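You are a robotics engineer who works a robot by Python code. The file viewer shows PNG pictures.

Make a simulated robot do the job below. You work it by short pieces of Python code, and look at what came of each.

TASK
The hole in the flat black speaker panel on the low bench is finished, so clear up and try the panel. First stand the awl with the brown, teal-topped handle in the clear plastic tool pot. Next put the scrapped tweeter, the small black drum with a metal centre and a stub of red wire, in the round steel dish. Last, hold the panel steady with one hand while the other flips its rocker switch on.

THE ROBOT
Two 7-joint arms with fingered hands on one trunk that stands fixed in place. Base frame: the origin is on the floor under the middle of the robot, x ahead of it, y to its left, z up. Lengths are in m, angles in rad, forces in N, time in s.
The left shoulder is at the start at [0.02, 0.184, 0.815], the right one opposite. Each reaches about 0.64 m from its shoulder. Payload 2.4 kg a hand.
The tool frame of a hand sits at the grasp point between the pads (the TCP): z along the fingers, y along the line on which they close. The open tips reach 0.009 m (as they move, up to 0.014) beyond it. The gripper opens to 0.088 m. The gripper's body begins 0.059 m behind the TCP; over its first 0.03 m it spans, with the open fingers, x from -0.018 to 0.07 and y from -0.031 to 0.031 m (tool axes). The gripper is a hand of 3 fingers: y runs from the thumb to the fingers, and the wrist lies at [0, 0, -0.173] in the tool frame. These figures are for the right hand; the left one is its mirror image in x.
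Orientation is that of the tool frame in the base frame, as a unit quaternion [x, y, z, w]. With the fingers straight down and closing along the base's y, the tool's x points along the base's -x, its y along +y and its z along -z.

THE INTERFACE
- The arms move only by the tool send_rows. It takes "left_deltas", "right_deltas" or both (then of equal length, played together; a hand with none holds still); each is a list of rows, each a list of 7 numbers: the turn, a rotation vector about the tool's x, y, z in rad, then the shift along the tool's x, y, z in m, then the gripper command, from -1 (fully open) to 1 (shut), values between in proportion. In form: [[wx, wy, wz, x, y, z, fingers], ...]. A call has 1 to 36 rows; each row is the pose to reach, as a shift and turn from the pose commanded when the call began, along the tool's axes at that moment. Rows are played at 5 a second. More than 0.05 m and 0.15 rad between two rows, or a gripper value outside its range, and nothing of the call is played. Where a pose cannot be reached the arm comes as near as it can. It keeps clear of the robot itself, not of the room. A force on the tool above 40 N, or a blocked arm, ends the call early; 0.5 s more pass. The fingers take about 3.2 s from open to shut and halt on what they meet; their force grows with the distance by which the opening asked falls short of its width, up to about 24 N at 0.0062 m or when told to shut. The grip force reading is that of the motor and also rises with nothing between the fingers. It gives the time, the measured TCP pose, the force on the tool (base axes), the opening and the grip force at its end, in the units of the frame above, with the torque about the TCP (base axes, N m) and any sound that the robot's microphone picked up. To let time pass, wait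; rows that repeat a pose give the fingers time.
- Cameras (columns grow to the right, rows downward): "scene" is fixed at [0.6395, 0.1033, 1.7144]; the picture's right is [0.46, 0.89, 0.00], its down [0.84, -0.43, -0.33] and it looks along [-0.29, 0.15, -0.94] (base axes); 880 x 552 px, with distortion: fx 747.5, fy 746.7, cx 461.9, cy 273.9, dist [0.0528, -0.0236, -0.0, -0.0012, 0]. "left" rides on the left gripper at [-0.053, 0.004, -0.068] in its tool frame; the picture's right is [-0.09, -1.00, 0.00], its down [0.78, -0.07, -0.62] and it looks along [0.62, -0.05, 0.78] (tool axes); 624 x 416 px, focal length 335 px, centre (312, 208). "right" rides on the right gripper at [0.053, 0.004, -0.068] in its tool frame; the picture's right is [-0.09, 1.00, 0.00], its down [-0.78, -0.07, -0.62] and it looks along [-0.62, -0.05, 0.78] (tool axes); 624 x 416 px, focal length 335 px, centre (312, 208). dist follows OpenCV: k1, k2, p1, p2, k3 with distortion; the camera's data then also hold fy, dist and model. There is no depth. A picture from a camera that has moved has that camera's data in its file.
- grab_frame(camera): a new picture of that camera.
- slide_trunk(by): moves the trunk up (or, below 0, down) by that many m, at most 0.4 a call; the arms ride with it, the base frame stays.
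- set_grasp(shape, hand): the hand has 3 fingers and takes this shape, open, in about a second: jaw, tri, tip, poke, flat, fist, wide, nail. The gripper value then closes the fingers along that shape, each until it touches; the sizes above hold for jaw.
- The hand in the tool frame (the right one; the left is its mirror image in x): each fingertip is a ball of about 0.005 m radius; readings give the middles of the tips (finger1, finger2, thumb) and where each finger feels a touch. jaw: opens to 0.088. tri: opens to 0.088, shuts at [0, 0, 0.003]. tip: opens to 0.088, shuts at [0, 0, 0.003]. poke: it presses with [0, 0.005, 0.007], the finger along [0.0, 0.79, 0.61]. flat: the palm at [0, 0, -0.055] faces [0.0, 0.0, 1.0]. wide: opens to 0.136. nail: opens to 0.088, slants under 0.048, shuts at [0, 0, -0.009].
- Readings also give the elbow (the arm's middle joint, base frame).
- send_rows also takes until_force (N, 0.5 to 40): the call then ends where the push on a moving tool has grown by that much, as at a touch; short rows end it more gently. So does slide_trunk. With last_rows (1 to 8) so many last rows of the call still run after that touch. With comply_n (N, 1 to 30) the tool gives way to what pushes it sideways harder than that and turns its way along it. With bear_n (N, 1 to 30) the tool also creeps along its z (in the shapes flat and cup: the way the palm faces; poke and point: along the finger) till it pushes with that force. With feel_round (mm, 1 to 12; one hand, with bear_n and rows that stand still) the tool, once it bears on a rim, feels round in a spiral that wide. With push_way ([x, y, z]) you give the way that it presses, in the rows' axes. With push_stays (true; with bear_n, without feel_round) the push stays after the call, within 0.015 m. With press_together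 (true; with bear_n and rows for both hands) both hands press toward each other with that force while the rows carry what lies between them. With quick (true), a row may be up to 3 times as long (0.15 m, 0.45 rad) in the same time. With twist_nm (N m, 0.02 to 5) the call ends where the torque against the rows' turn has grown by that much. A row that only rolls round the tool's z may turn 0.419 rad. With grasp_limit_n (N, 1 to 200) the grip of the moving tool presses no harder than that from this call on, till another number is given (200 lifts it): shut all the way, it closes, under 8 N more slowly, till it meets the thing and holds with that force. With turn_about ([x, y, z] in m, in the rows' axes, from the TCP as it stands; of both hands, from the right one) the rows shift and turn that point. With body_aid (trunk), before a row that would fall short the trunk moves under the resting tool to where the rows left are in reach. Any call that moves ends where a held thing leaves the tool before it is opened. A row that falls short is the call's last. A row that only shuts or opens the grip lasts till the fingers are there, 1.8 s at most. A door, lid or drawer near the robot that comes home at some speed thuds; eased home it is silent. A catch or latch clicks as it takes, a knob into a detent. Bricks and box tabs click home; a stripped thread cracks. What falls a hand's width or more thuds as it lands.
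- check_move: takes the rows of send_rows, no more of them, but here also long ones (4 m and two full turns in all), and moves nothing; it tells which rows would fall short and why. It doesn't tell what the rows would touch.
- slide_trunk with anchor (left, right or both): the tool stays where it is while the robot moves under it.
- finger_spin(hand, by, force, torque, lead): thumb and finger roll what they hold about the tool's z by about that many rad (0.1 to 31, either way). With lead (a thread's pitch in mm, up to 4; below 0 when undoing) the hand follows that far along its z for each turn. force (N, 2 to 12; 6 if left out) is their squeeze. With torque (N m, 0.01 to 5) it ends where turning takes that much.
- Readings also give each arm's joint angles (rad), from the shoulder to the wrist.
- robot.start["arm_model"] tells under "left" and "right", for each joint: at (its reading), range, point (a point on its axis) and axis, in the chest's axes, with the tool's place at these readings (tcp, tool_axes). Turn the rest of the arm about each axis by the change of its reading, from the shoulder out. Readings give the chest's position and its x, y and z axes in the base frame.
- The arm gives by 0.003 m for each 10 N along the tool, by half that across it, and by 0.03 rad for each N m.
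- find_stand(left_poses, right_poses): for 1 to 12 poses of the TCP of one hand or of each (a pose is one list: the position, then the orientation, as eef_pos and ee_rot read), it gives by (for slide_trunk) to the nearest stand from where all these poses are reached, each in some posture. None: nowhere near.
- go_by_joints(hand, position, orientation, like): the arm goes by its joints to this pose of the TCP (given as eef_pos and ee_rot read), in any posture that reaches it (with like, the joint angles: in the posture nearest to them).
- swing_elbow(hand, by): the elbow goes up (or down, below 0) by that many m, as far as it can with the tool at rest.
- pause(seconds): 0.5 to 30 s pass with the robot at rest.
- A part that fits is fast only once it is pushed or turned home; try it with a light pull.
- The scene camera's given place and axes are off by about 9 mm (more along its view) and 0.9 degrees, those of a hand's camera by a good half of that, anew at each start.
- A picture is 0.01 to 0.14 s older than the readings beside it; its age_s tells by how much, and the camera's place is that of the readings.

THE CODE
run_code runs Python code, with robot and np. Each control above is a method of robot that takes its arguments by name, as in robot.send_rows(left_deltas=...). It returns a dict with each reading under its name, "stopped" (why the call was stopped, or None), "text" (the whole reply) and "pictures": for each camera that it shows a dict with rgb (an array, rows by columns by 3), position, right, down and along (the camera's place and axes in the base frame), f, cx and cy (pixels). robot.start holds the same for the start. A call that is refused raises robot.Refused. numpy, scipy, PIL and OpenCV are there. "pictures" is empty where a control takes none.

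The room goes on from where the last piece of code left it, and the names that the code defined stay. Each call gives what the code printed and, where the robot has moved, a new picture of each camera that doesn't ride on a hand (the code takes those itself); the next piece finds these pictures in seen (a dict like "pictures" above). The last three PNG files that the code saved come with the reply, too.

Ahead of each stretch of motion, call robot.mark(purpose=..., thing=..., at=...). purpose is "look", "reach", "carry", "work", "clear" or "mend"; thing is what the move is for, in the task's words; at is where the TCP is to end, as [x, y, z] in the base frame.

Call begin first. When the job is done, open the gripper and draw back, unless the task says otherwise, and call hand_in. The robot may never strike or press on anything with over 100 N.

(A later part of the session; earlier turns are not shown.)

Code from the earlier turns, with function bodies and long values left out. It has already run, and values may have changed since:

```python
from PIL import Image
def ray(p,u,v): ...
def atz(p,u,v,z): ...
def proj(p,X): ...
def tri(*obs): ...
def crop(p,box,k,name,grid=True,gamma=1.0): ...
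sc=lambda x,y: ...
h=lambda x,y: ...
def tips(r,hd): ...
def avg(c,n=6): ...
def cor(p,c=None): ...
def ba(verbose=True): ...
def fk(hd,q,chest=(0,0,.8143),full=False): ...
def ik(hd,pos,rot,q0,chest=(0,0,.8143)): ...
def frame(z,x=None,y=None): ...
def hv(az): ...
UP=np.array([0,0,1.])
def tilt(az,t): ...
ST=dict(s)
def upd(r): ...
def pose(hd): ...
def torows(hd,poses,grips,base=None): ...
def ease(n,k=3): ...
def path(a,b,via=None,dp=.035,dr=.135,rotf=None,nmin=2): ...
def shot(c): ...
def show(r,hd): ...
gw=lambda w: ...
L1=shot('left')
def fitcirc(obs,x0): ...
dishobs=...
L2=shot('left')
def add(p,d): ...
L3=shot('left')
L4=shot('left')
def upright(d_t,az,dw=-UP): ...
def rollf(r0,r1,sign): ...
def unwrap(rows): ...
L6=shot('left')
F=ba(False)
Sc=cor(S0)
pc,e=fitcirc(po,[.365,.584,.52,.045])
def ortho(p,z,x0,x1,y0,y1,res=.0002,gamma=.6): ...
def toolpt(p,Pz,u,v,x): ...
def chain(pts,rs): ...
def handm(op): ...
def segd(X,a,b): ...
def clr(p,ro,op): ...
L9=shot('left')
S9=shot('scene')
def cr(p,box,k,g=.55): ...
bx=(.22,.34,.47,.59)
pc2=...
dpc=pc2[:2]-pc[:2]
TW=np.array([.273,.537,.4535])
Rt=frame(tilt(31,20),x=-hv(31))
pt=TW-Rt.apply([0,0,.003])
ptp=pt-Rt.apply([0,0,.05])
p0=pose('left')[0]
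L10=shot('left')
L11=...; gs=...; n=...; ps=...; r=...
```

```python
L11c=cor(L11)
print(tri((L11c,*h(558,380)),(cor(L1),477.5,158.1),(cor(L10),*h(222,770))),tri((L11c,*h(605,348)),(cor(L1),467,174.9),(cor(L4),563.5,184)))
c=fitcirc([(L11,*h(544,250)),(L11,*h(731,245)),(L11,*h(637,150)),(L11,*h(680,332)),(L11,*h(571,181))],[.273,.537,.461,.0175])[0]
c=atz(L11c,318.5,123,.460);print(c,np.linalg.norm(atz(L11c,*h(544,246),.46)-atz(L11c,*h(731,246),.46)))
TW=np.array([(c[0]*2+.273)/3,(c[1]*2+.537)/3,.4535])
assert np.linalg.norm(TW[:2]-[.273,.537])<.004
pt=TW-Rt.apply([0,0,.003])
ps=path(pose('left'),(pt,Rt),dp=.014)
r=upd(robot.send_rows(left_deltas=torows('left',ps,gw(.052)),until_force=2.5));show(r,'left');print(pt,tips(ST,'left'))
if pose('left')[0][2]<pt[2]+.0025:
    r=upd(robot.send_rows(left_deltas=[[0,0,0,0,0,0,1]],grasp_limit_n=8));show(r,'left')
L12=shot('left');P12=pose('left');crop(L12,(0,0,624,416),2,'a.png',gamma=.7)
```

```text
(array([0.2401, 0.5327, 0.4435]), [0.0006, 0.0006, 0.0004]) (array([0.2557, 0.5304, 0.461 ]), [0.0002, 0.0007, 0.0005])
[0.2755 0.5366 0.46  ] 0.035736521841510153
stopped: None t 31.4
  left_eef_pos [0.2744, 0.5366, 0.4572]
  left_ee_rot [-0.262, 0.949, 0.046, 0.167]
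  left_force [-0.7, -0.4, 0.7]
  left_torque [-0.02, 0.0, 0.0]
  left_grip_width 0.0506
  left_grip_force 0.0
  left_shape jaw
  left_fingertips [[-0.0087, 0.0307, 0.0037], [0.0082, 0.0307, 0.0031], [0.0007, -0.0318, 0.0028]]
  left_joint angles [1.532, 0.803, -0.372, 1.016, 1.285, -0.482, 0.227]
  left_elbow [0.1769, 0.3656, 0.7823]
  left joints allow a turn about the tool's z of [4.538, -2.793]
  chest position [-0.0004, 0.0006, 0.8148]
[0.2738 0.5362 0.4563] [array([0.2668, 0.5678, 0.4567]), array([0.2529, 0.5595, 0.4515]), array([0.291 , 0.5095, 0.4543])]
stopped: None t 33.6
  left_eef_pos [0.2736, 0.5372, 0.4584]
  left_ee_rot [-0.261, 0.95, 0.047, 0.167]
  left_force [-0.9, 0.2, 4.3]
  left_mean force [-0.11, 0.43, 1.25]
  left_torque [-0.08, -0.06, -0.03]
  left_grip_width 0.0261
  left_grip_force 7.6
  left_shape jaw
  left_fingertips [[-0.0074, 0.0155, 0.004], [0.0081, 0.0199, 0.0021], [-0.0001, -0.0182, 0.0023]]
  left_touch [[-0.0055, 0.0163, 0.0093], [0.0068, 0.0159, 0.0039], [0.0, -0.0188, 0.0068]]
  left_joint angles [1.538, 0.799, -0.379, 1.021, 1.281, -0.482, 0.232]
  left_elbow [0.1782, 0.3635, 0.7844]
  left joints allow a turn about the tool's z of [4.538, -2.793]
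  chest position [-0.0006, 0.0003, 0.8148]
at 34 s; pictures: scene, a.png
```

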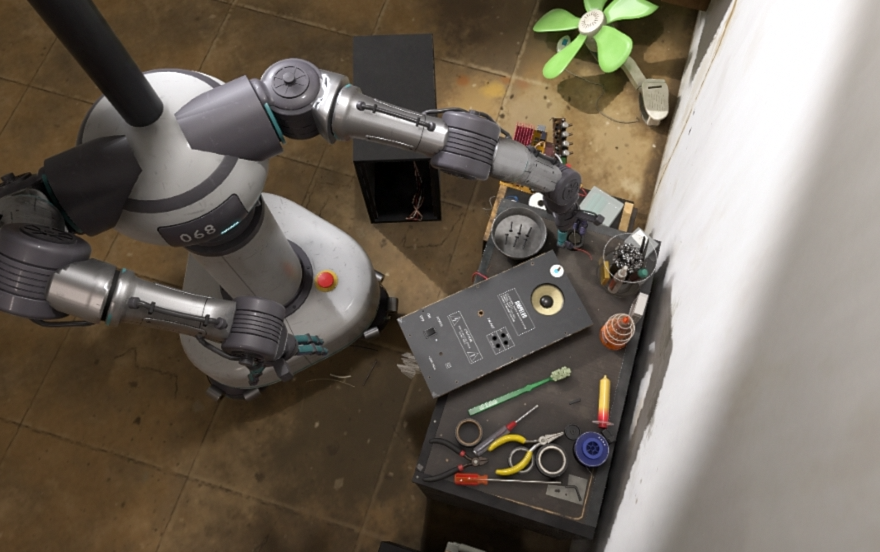

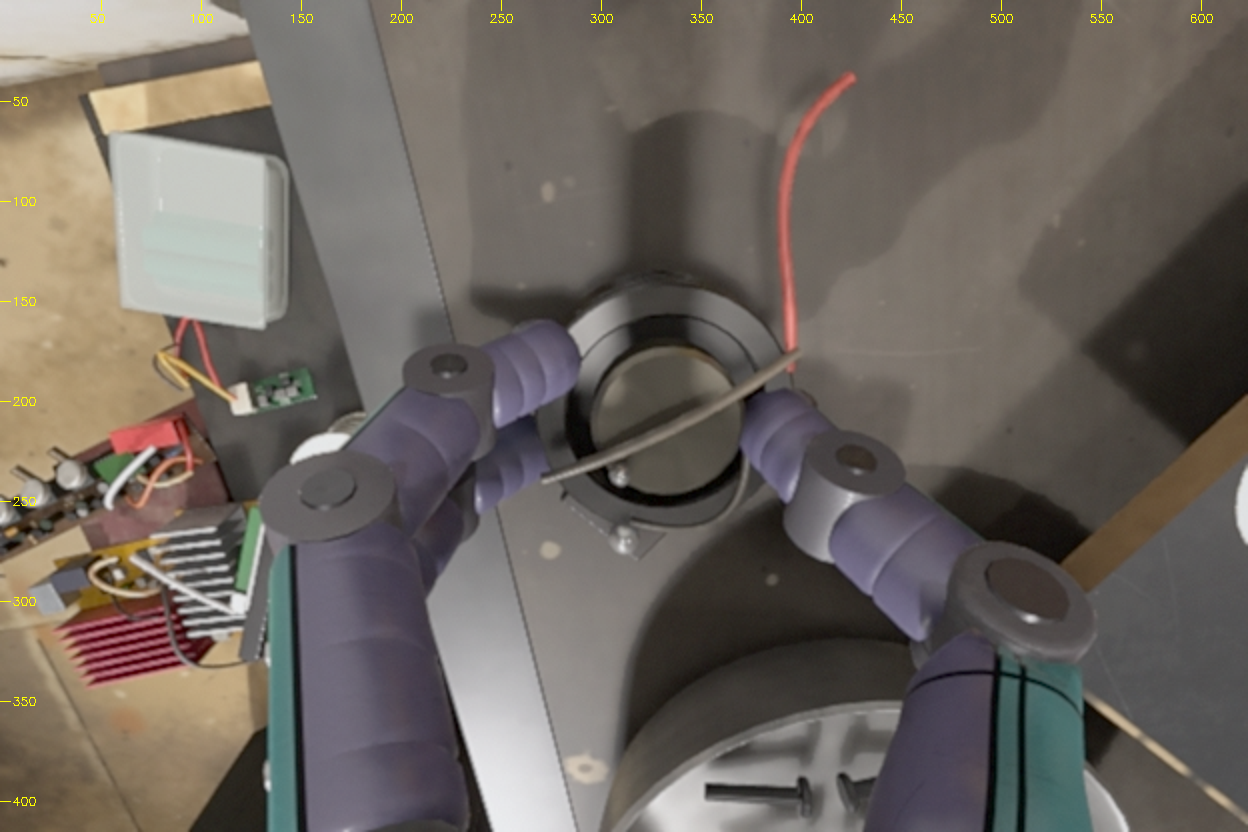

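```python
L12c=cor(L12)
for n,a,b in [('dot1',(558,380),(550,549)),('dotA',(560,93),(548,191)),('dotB',(727,406),(771,579)),('ring',(584,567),(585,769)),('tab',(605,348),(626,541)),('sold',(601,289),(618,477)),('barL',(547,294),(543,480)),('barR',(733,203),(801,351)),('tabcorner',(617,365),(639,559))]:
    X,e=tri((L11c,*h(*a)),(L12c,*h(*b)));Xn,en=tri((L11,*h(*a)),(L12,*h(*b)));print(n,X,e,Xn)
print(tips(ST,'left'),[P12[0]+P12[1].apply(t) for t in ST['left_touch']])
print([proj(L12c,t) for t in tips(ST,'left')],[proj(L12,t) for t in tips(ST,'left')])
crop(L12,(220,120,440,300),6,'a.png',gamma=.55)
crop(L11,(250,60,390,200),8,'b.png',gamma=.6)
```

```text
dot1 [0.2404 0.5318 0.4426] [0.0004, 0.0004] [0.2394 0.5259 0.4375]
dotA [0.2903 0.5653 0.4397] [0.0004, 0.0004] [0.2891 0.5591 0.4365]
dotB [0.2584 0.4965 0.4443] [0.0005, 0.0005] [0.2573 0.4906 0.439 ]
ring [0.2047 0.4997 0.445 ] [0.0003, 0.0003] [0.2036 0.4939 0.4394]
tab [0.257  0.5292 0.4617] [0.0016, 0.0016] [0.2558 0.5233 0.4565]
sold [0.2664 0.537  0.4663] [0.0014, 0.0014] [0.2652 0.5311 0.4613]
barL [0.2592 0.5444 0.4631] [0.0014, 0.0014] [0.258  0.5385 0.4582]
barR [0.2931 0.5266 0.4632] [0.0012, 0.0012] [0.2918 0.5207 0.4581]
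tabcorner [0.2552 0.5252 0.4603] [0.0013, 0.0013] [0.254  0.5193 0.4551]
[array([0.2728, 0.5548, 0.4572]), array([0.2575, 0.5508, 0.4537]), array([0.2837, 0.522 , 0.4562])] [array([0.2724, 0.5555, 0.4516]), array([0.2611, 0.5483, 0.4524]), array([0.2852, 0.5222, 0.452 ])]
[array([263.9066, 173.3074]), array([248.5955, 219.4686]), array([380.404 , 206.3942])] [array([244.8252, 160.2845]), array([229.9278, 211.1109]), array([371.2035, 196.5554])]
at 34 s; pictures: a.png, b.png
```

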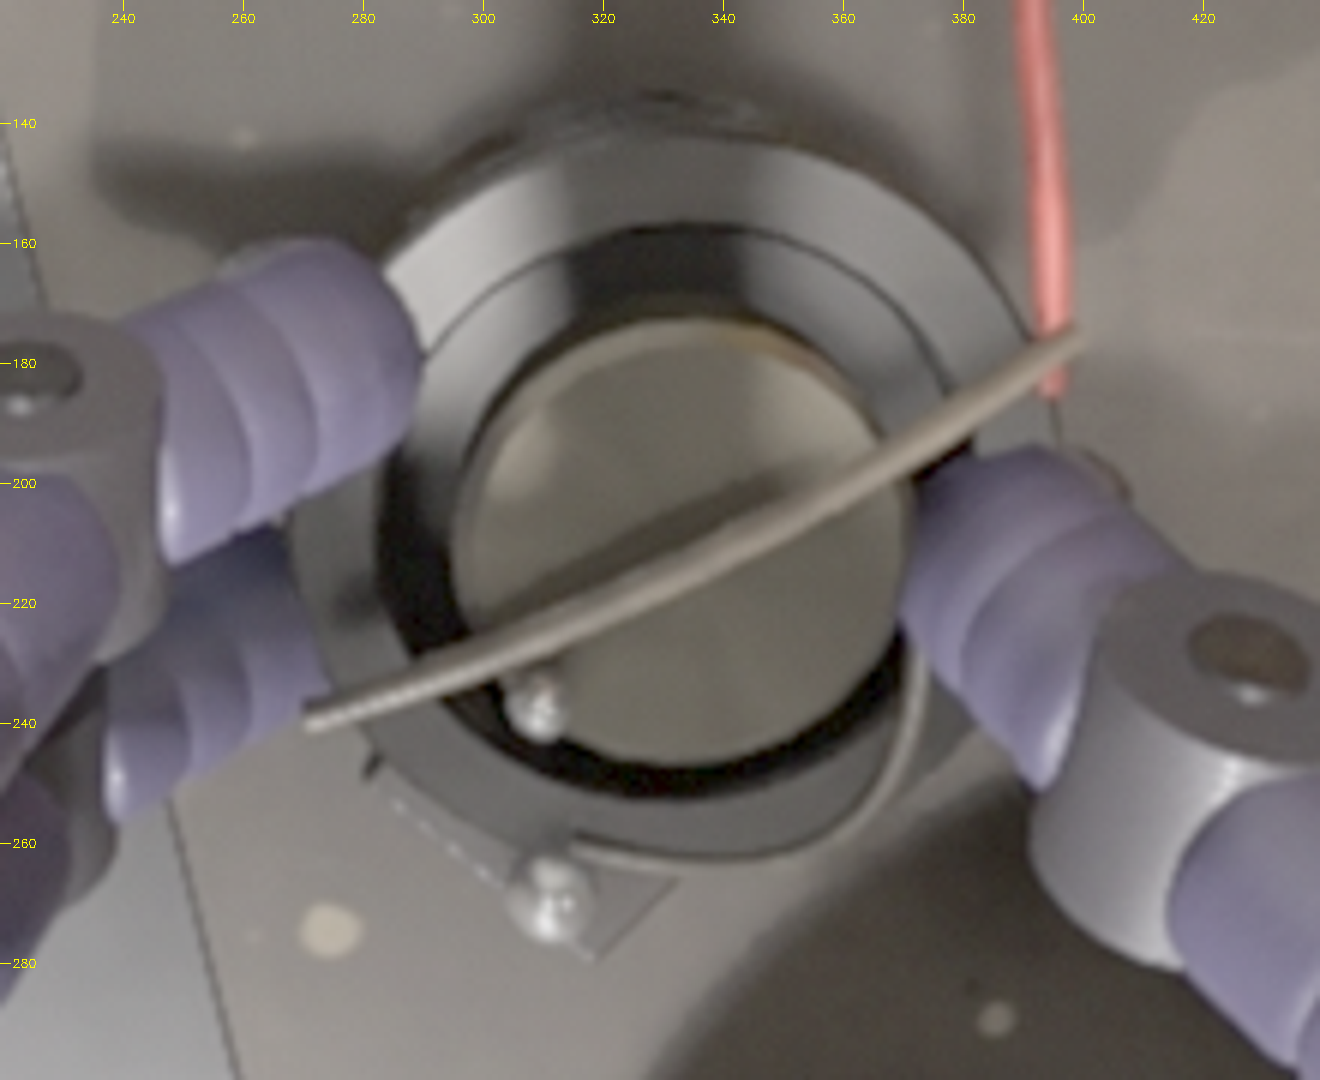

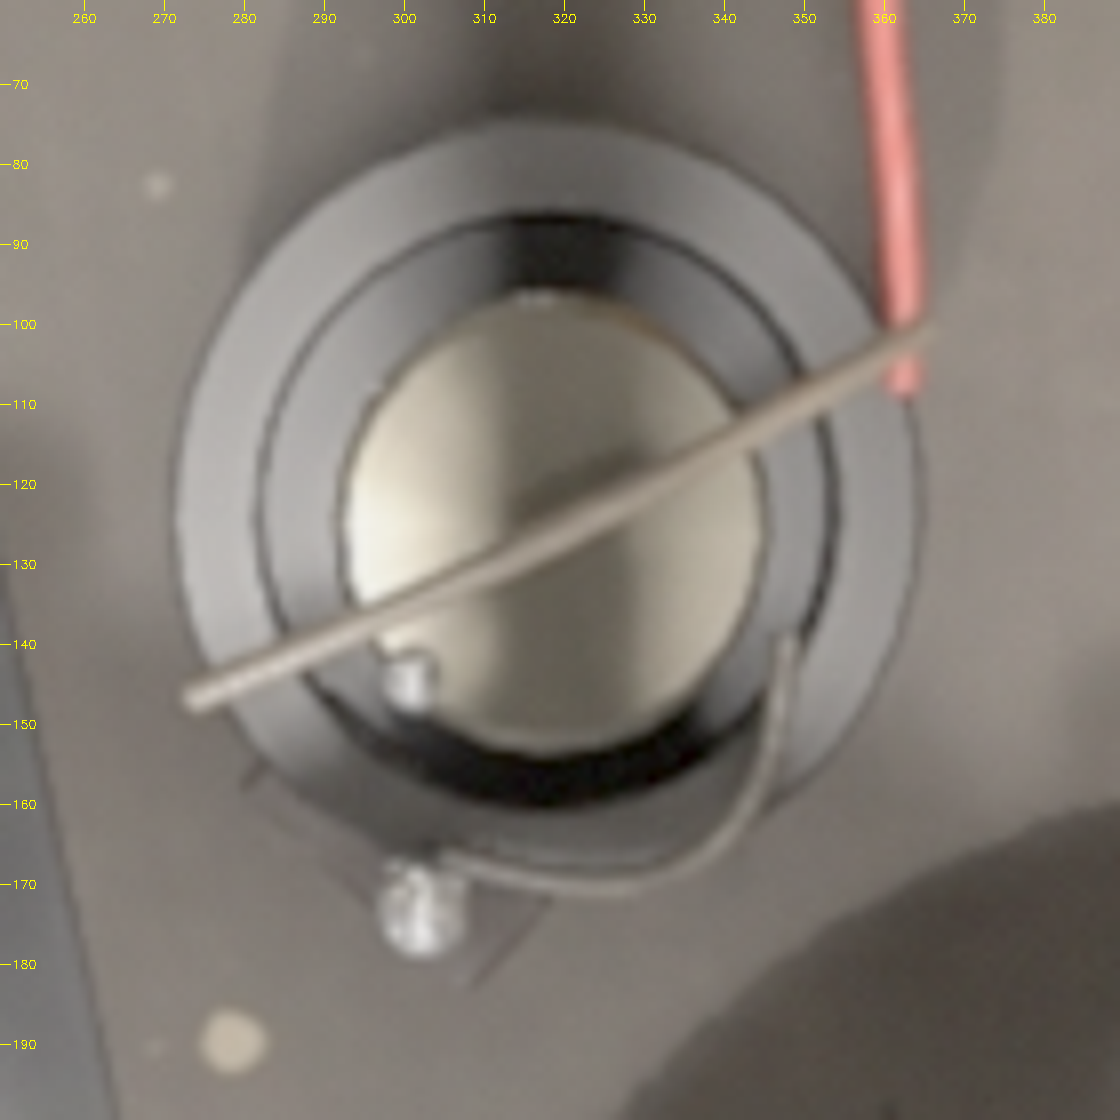

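```python
c=atz(L12c,333,208.5,.457);print(c)
pt2=np.array([c[0],c[1],0])-Rt.apply([0,0,.003]);pt2[2]=.4503
print(pt2)
robot.mark(purpose='mend',thing='scrapped tweeter',at=[float(v) for v in pt2])
r=upd(robot.send_rows(left_deltas=[[0,0,0,0,0,0,gw(.049)]]));show(r,'left')
L13=shot('left');crop(L13,(180,100,480,320),4,'b.png',gamma=.6)
dl=pt2-pose('left')[0];dl[:2]=np.clip(dl[:2],-.002,.002)
rows=[[0,0,0,*map(float,pose('left')[1].inv().apply(dl*t)),gw(.049)] for t in (.3,.6,.8,1)]
r=upd(robot.send_rows(left_deltas=rows,until_force=2.0));show(r,'left');print(tips(ST,'left'))
L14=shot('left');crop(L14,(180,100,480,320),4,'a.png',gamma=.6)
```

```text
[0.2755 0.5331 0.457 ]
[0.2746 0.5326 0.4503]
stopped: None t 35.6
  left_eef_pos [0.2737, 0.5373, 0.4585]
  left_ee_rot [-0.261, 0.95, 0.048, 0.166]
  left_force [-0.7, -0.1, -1.2]
  left_mean force [-0.57, 0.23, 0.97]
  left_torque [0.01, -0.04, -0.01]
  left_grip_width 0.0509
  left_grip_force 0.0
  left_shape jaw
  left_fingertips [[-0.0086, 0.0287, 0.0032], [0.0086, 0.0301, 0.0046], [-0.0005, -0.0318, 0.003]]
  left_joint angles [1.541, 0.799, -0.38, 1.023, 1.279, -0.48, 0.234]
  left_elbow [0.1782, 0.3635, 0.7844]
  left joints allow a turn about the tool's z of [4.538, -2.793]
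  chest position [-0.0004, 0.0005, 0.8148]
stopped: stopped in row 4 (left hand): the force on the tool changed by as much as was asked; the commanded pose now lies on the row's line, as far along as the tool got t 36.9
  left_eef_pos [0.2749, 0.5365, 0.4527]
  left_ee_rot [-0.261, 0.95, 0.049, 0.166]
  left_force [0.5, 0.6, 1.5]
  left_torque [0.02, 0.03, 0.01]
  left_grip_width 0.0498
  left_grip_force 0.1
  left_shape jaw
  left_fingertips [[-0.0089, 0.03, 0.0036], [0.0083, 0.0301, 0.0034], [0.0003, -0.0312, 0.0027]]
  left_touch [None, [0.012, 0.0323, 0.0087], None]
  left_joint angles [1.503, 0.799, -0.358, 0.995, 1.285, -0.478, 0.237]
  left_elbow [0.1765, 0.3627, 0.7799]
  left joints allow a turn about the tool's z of [4.538, -2.793]
  chest position [-0.0004, 0.0005, 0.8148]
[array([0.2678, 0.5672, 0.4525]), array([0.2538, 0.559 , 0.4469]), array([0.2914, 0.51  , 0.4499])]
at 37 s; pictures: scene, b.png, a.png
```

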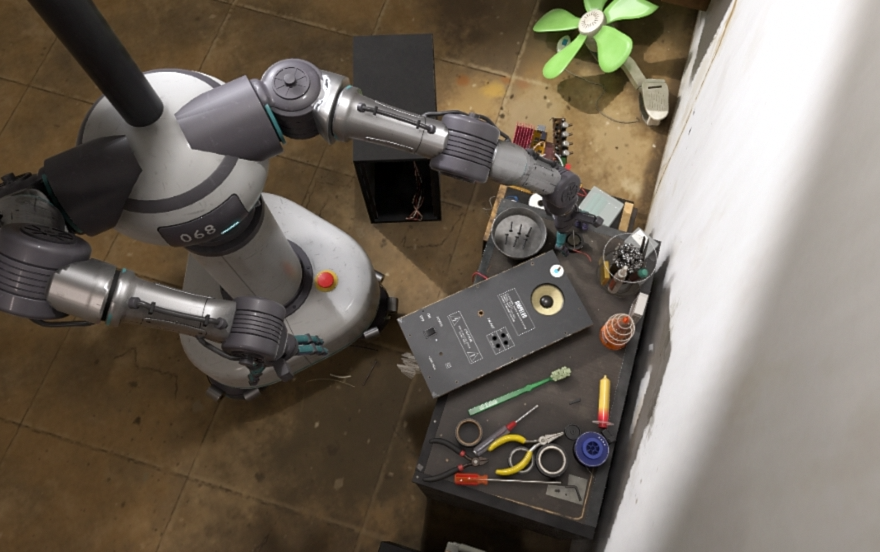

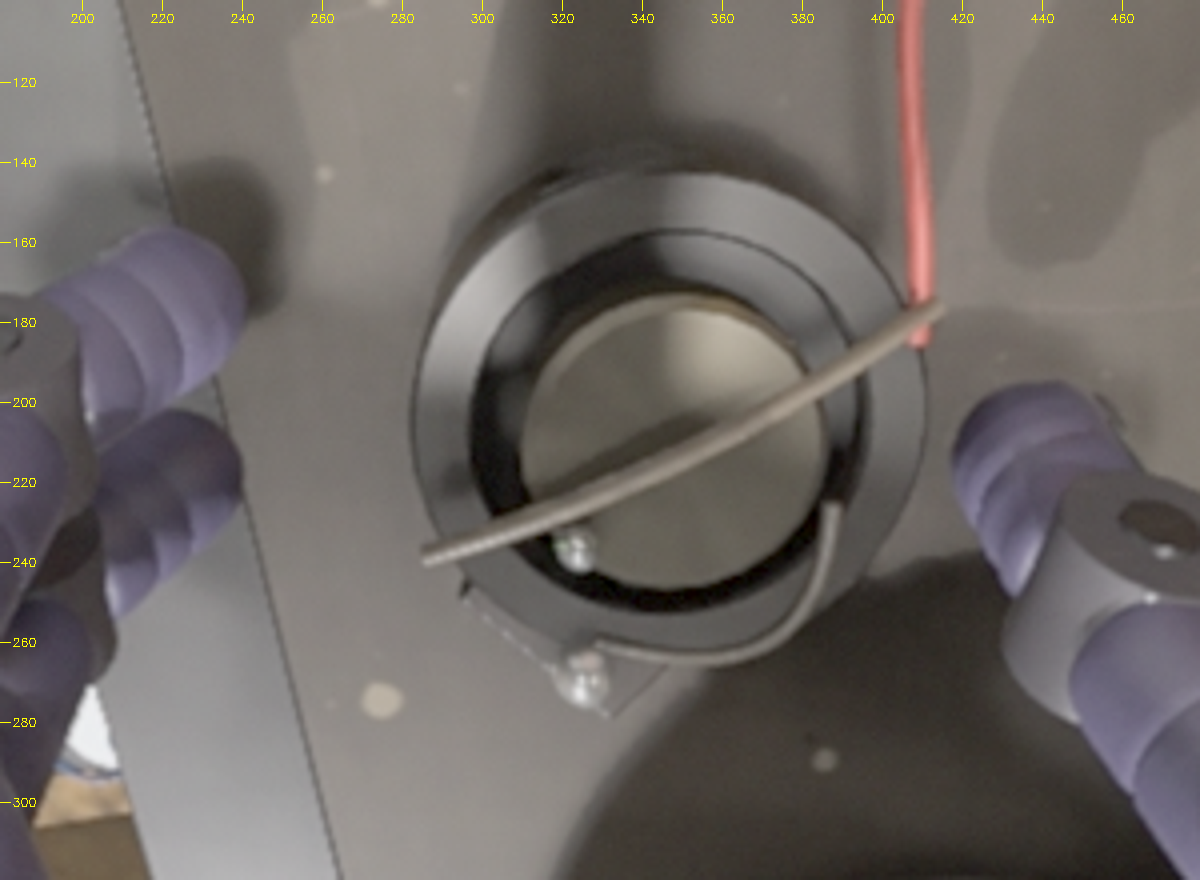

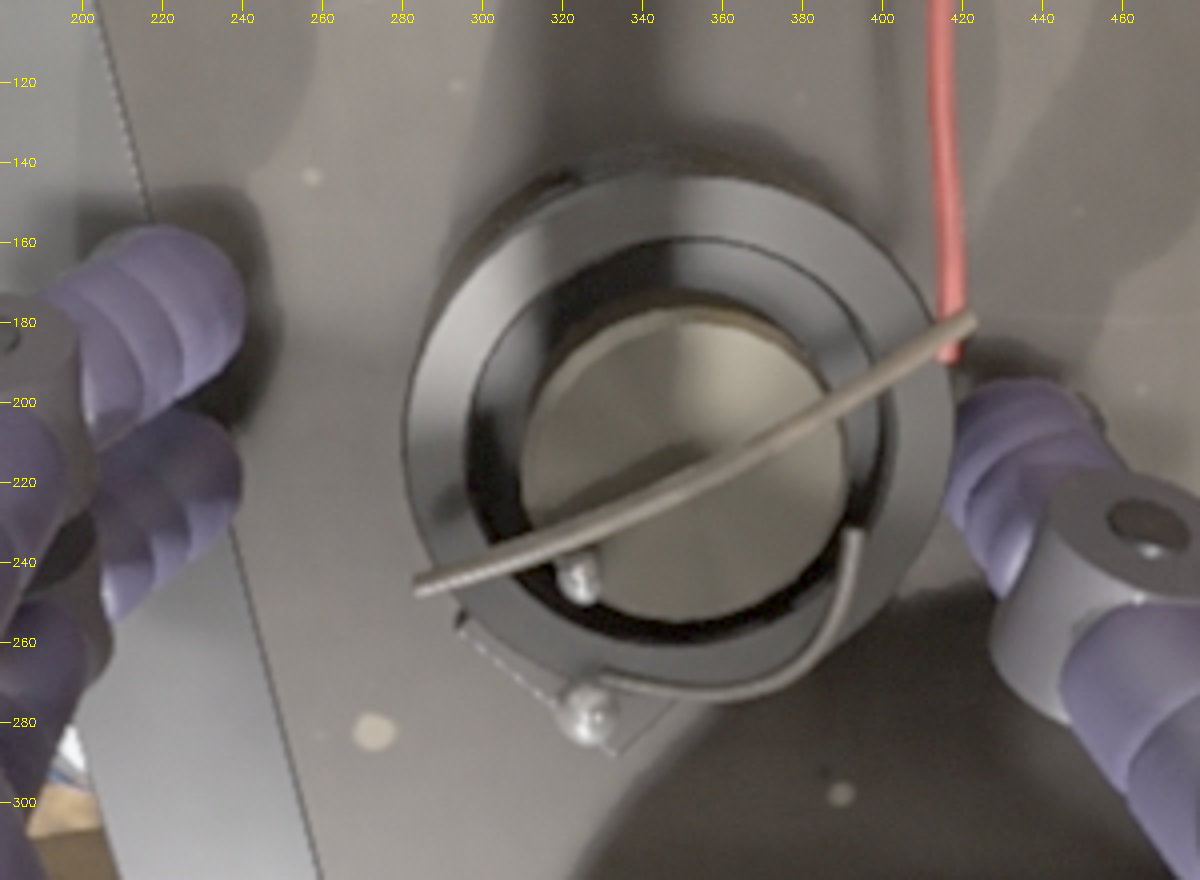

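```python
p,ro=pose('left');Rt2=frame(tilt(31,14),x=-hv(31))
f2=np.array([.0083,0,.003])
p2=p+ro.apply(f2)-Rt2.apply(f2)+ro.apply([0,-.0045,0])+UP*.0004
ps=path((p,ro),(p2,Rt2),nmin=2)
rows=torows('left',ps+[ps[-1]],[gw(.045),gw(.041),1])
r=upd(robot.send_rows(left_deltas=rows,grasp_limit_n=7));show(r,'left');print(tips(ST,'left'))
L15=shot('left');P15=pose('left');crop(L15,(180,100,480,320),4,'a.png',gamma=.6)
```

```text
stopped: None t 38.8
  left_eef_pos [0.2762, 0.5334, 0.451]
  left_ee_rot [-0.264, 0.957, 0.03, 0.12]
  left_force [0.4, -0.5, 0.2]
  left_torque [-0.01, 0.04, -0.01]
  left_grip_width 0.0313
  left_grip_force 7.0
  left_shape jaw
  left_fingertips [[-0.0072, 0.0214, 0.0036], [0.0079, 0.0201, 0.0029], [0.0, -0.0224, 0.0017]]
  left_touch [[-0.0055, 0.0177, 0.0032], [0.0065, 0.0177, 0.004], [0.0001, -0.0187, 0.0017]]
  left_joint angles [1.415, 0.73, -0.466, 0.862, 1.175, -0.637, 0.518]
  left_elbow [0.1852, 0.3553, 0.7616]
  left joints allow a turn about the tool's z of [4.363, -2.443]
  chest position [-0.0004, 0.0006, 0.8148]
[array([0.272 , 0.5558, 0.4491]), array([0.26  , 0.5471, 0.4461]), array([0.288 , 0.5144, 0.4495])]
at 39 s; pictures: scene, a.png
```

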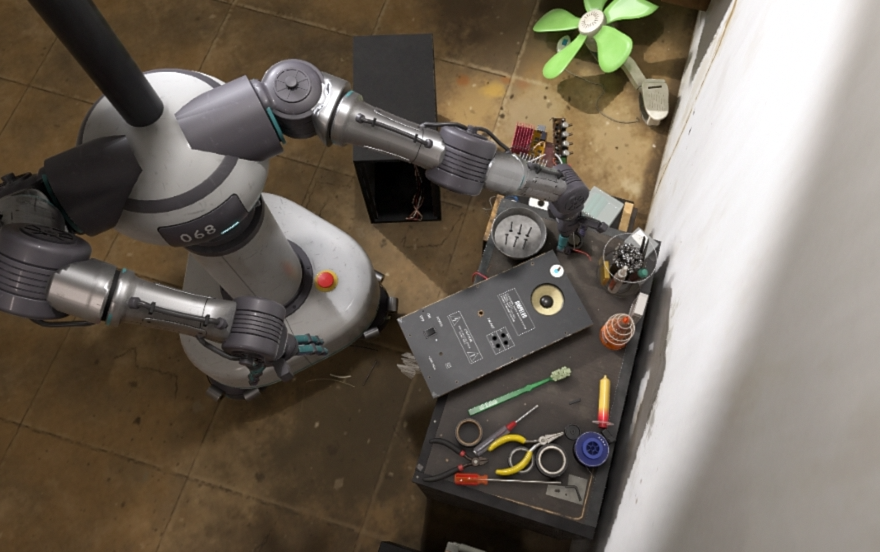

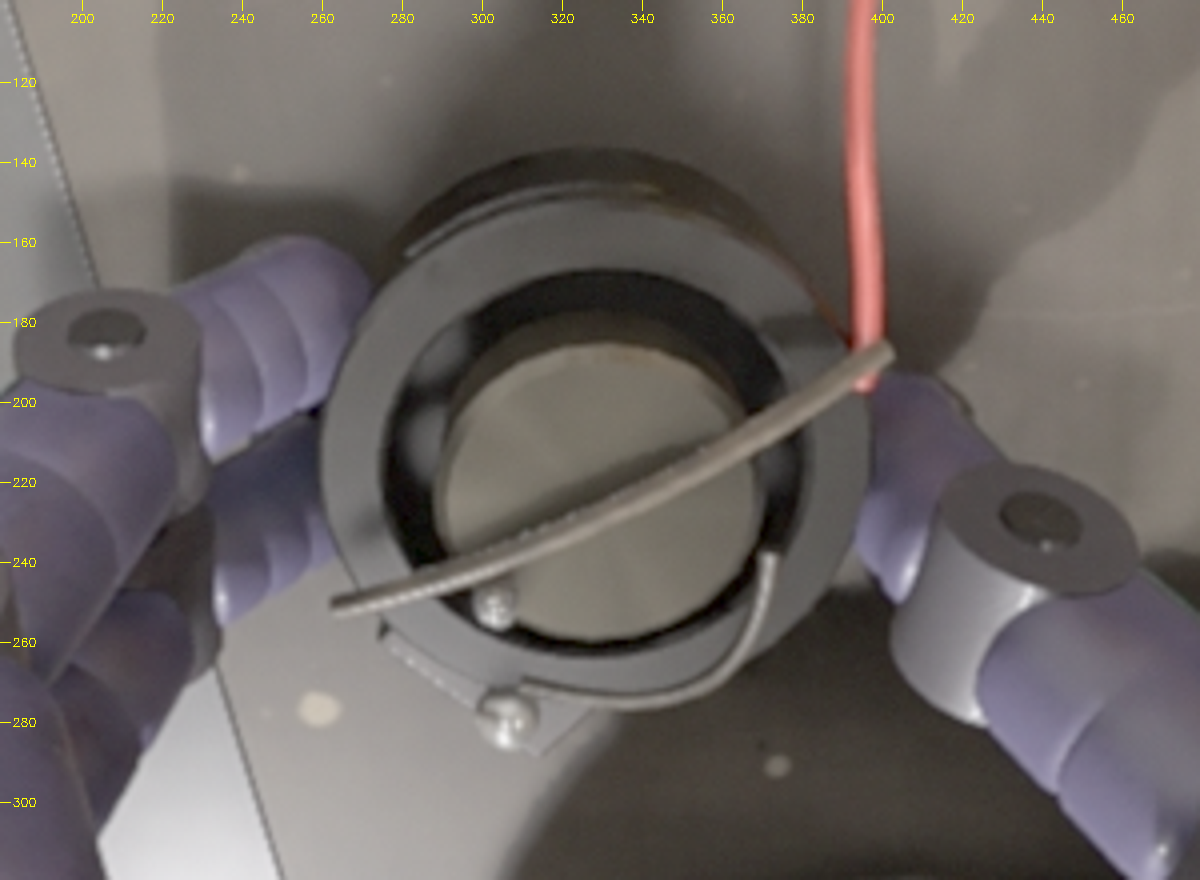

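```python
dc=fitcirc(dishobs+[(L11,*h(582,680)),(L11,*h(800,474)),(L11,*h(640,542)),(L11,*h(660,795))],[.22,.45,.46,.05])[0];print(dc)
p,ro=pose('left')
pd=np.array([dc[0],dc[1],.4505])-hv(31)*.0075
robot.mark(purpose='carry',thing='scrapped tweeter',at=[float(pd[0]),float(pd[1]),.453])
ps=path((p,ro),(pd+UP*.017,ro),via=[p+[-.003,0,.07],pd+[.004,.006,.075]],dp=.018)
for a,b in ps: print(a)
r=upd(robot.send_rows(left_deltas=torows('left',ps,1)));show(r,'left')
L16=shot('left');crop(L16,(0,0,624,416),2,'b.png',gamma=.8)
if r['stopped'] is None and r['left_grip_width']>.027:
    ps=path(pose('left'),(pd,ro),dp=.004)
    r=upd(robot.send_rows(left_deltas=torows('left',ps,1),until_force=2.0));show(r,'left')
L17=shot('left');crop(L17,(0,0,624,416),2,'a.png',gamma=.8)
```

```text
[0.2187 0.4516 0.464  0.0493]
[0.2757 0.5331 0.4578]
[0.2738 0.5312 0.47  ]
[0.2688 0.5251 0.4852]
[0.2618 0.516  0.4964]
[0.2535 0.505  0.5038]
[0.2446 0.4928 0.5072]
[0.2356 0.4805 0.5069]
[0.2273 0.4689 0.5027]
[0.2202 0.4589 0.4948]
[0.2149 0.4516 0.483 ]
[0.2128 0.4485 0.4731]
[0.2123 0.4477 0.4675]
stopped: None t 41.5
  left_eef_pos [0.2133, 0.4468, 0.4688]
  left_ee_rot [-0.263, 0.957, 0.031, 0.119]
  left_force [0.4, 0.7, -0.8]
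  left_torque [-0.01, 0.01, 0.0]
  left_grip_width 0.0313
  left_grip_force 7.1
  left_shape jaw
  left_fingertips [[-0.0082, 0.0201, 0.0026], [0.0079, 0.0201, 0.0029], [0.0, -0.0224, 0.0017]]
  left_touch [[-0.0059, 0.0168, 0.0032], [0.006, 0.0165, 0.0031], [0.0004, -0.0184, 0.0007]]
  left_joint angles [2.34, 1.309, -0.3, 1.731, 1.093, 0.302, -0.321]
  left_elbow [0.0756, 0.4182, 0.8365]
  left joints allow a turn about the tool's z of [6.283, -3.491]
  chest position [0.0001, 0.0002, 0.8147]
stopped: stopped in row 5 (left hand): the force on the tool changed by as much as was asked; the commanded pose now lies on the row's line, as far along as the tool got t 43.0
  left_eef_pos [0.2132, 0.447, 0.4622]
  left_ee_rot [-0.265, 0.957, 0.03, 0.118]
  left_force [0.0, -0.7, 0.1]
  left_torque [0.0, -0.02, 0.01]
  left_grip_width 0.0314
  left_grip_force 6.5
  left_shape jaw
  left_fingertips [[-0.0082, 0.0201, 0.0026], [0.0079, 0.0201, 0.0029], [0.0, -0.0224, 0.0017]]
  left_touch [[-0.0062, 0.017, 0.0026], [0.0057, 0.0167, 0.0036], [-0.0002, -0.0179, 0.002]]
  left_joint angles [2.283, 1.335, -0.237, 1.709, 1.093, 0.309, -0.34]
  left_elbow [0.0741, 0.4183, 0.831]
  left joints allow a turn about the tool's z of [6.283, -3.491]
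  chest position [0.0001, 0.0001, 0.8147]
at 43 s; pictures: scene, b.png, a.png
```

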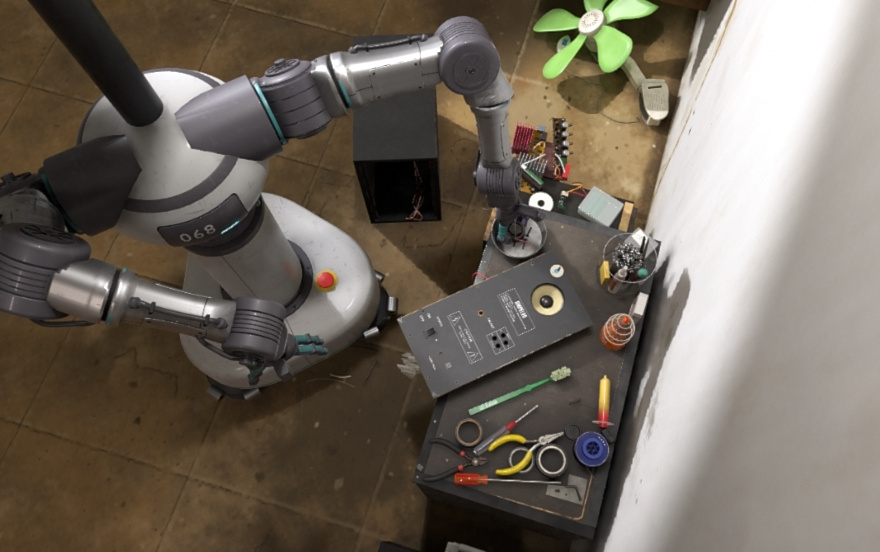

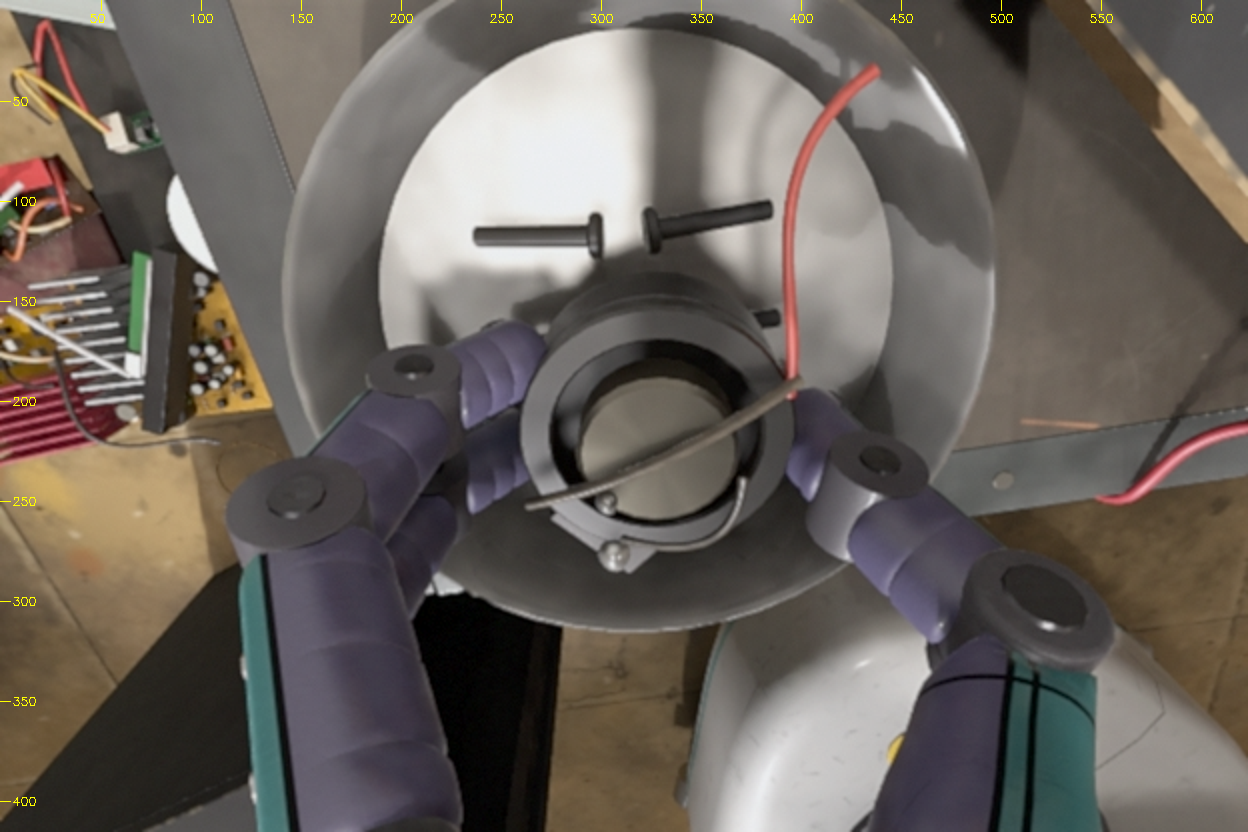

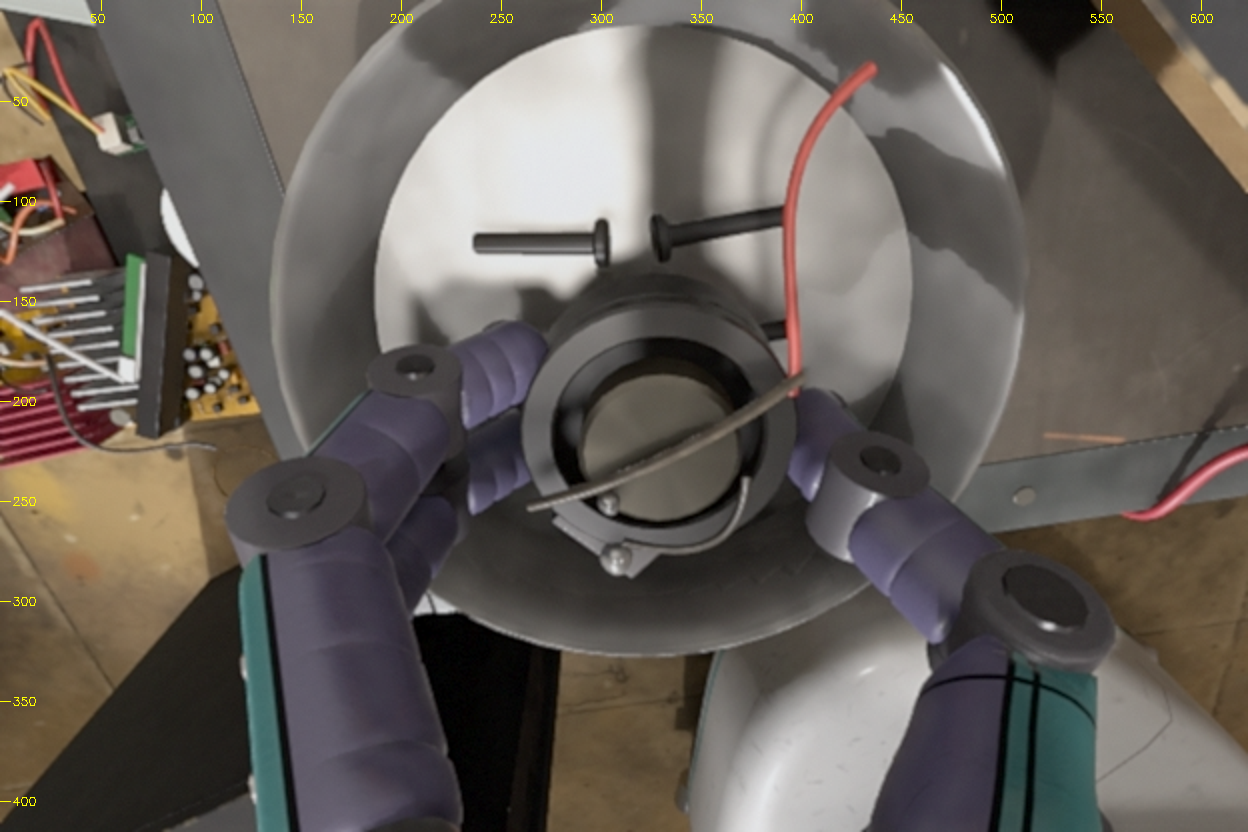

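```python
p,ro=pose('left');pu=p+[.006,-.003,.045]
robot.mark(purpose='clear',thing='scrapped tweeter',at=[float(v) for v in pu])
ps=path((p,ro),(pu,ro),via=[p+UP*.03],dp=.018)
rows=[[0,0,0,0,0,0,gw(.047)]]+torows('left',ps,gw(.047))
r=upd(robot.send_rows(left_deltas=rows));show(r,'left')
L18=shot('left');crop(L18,(0,0,624,416),2,'a.png',gamma=.8)
S18=shot('scene');crop(S18,(380,190,680,410),5,'b.png',gamma=.8)
crop(L3,(0,10,110,120),10,'c.png',gamma=.55)
```

```text
stopped: None t 45.5
  left_eef_pos [0.2188, 0.4458, 0.5065]
  left_ee_rot [-0.265, 0.957, 0.03, 0.118]
  left_force [0.2, -0.1, 0.0]
  left_torque [-0.01, -0.01, 0.02]
  left_grip_width 0.0459
  left_grip_force 0.1
  left_shape jaw
  left_fingertips [[-0.0087, 0.0286, 0.0035], [0.0073, 0.028, 0.003], [0.0003, -0.0293, 0.0038]]
  left_joint angles [2.508, 1.103, -0.524, 1.838, 1.187, 0.197, -0.265]
  left_elbow [0.0954, 0.4073, 0.8781]
  left joints allow a turn about the tool's z of [6.283, -3.491]
  chest position [0.0001, 0.0002, 0.8147]
at 45 s; pictures: scene, a.png, b.png, c.png
```

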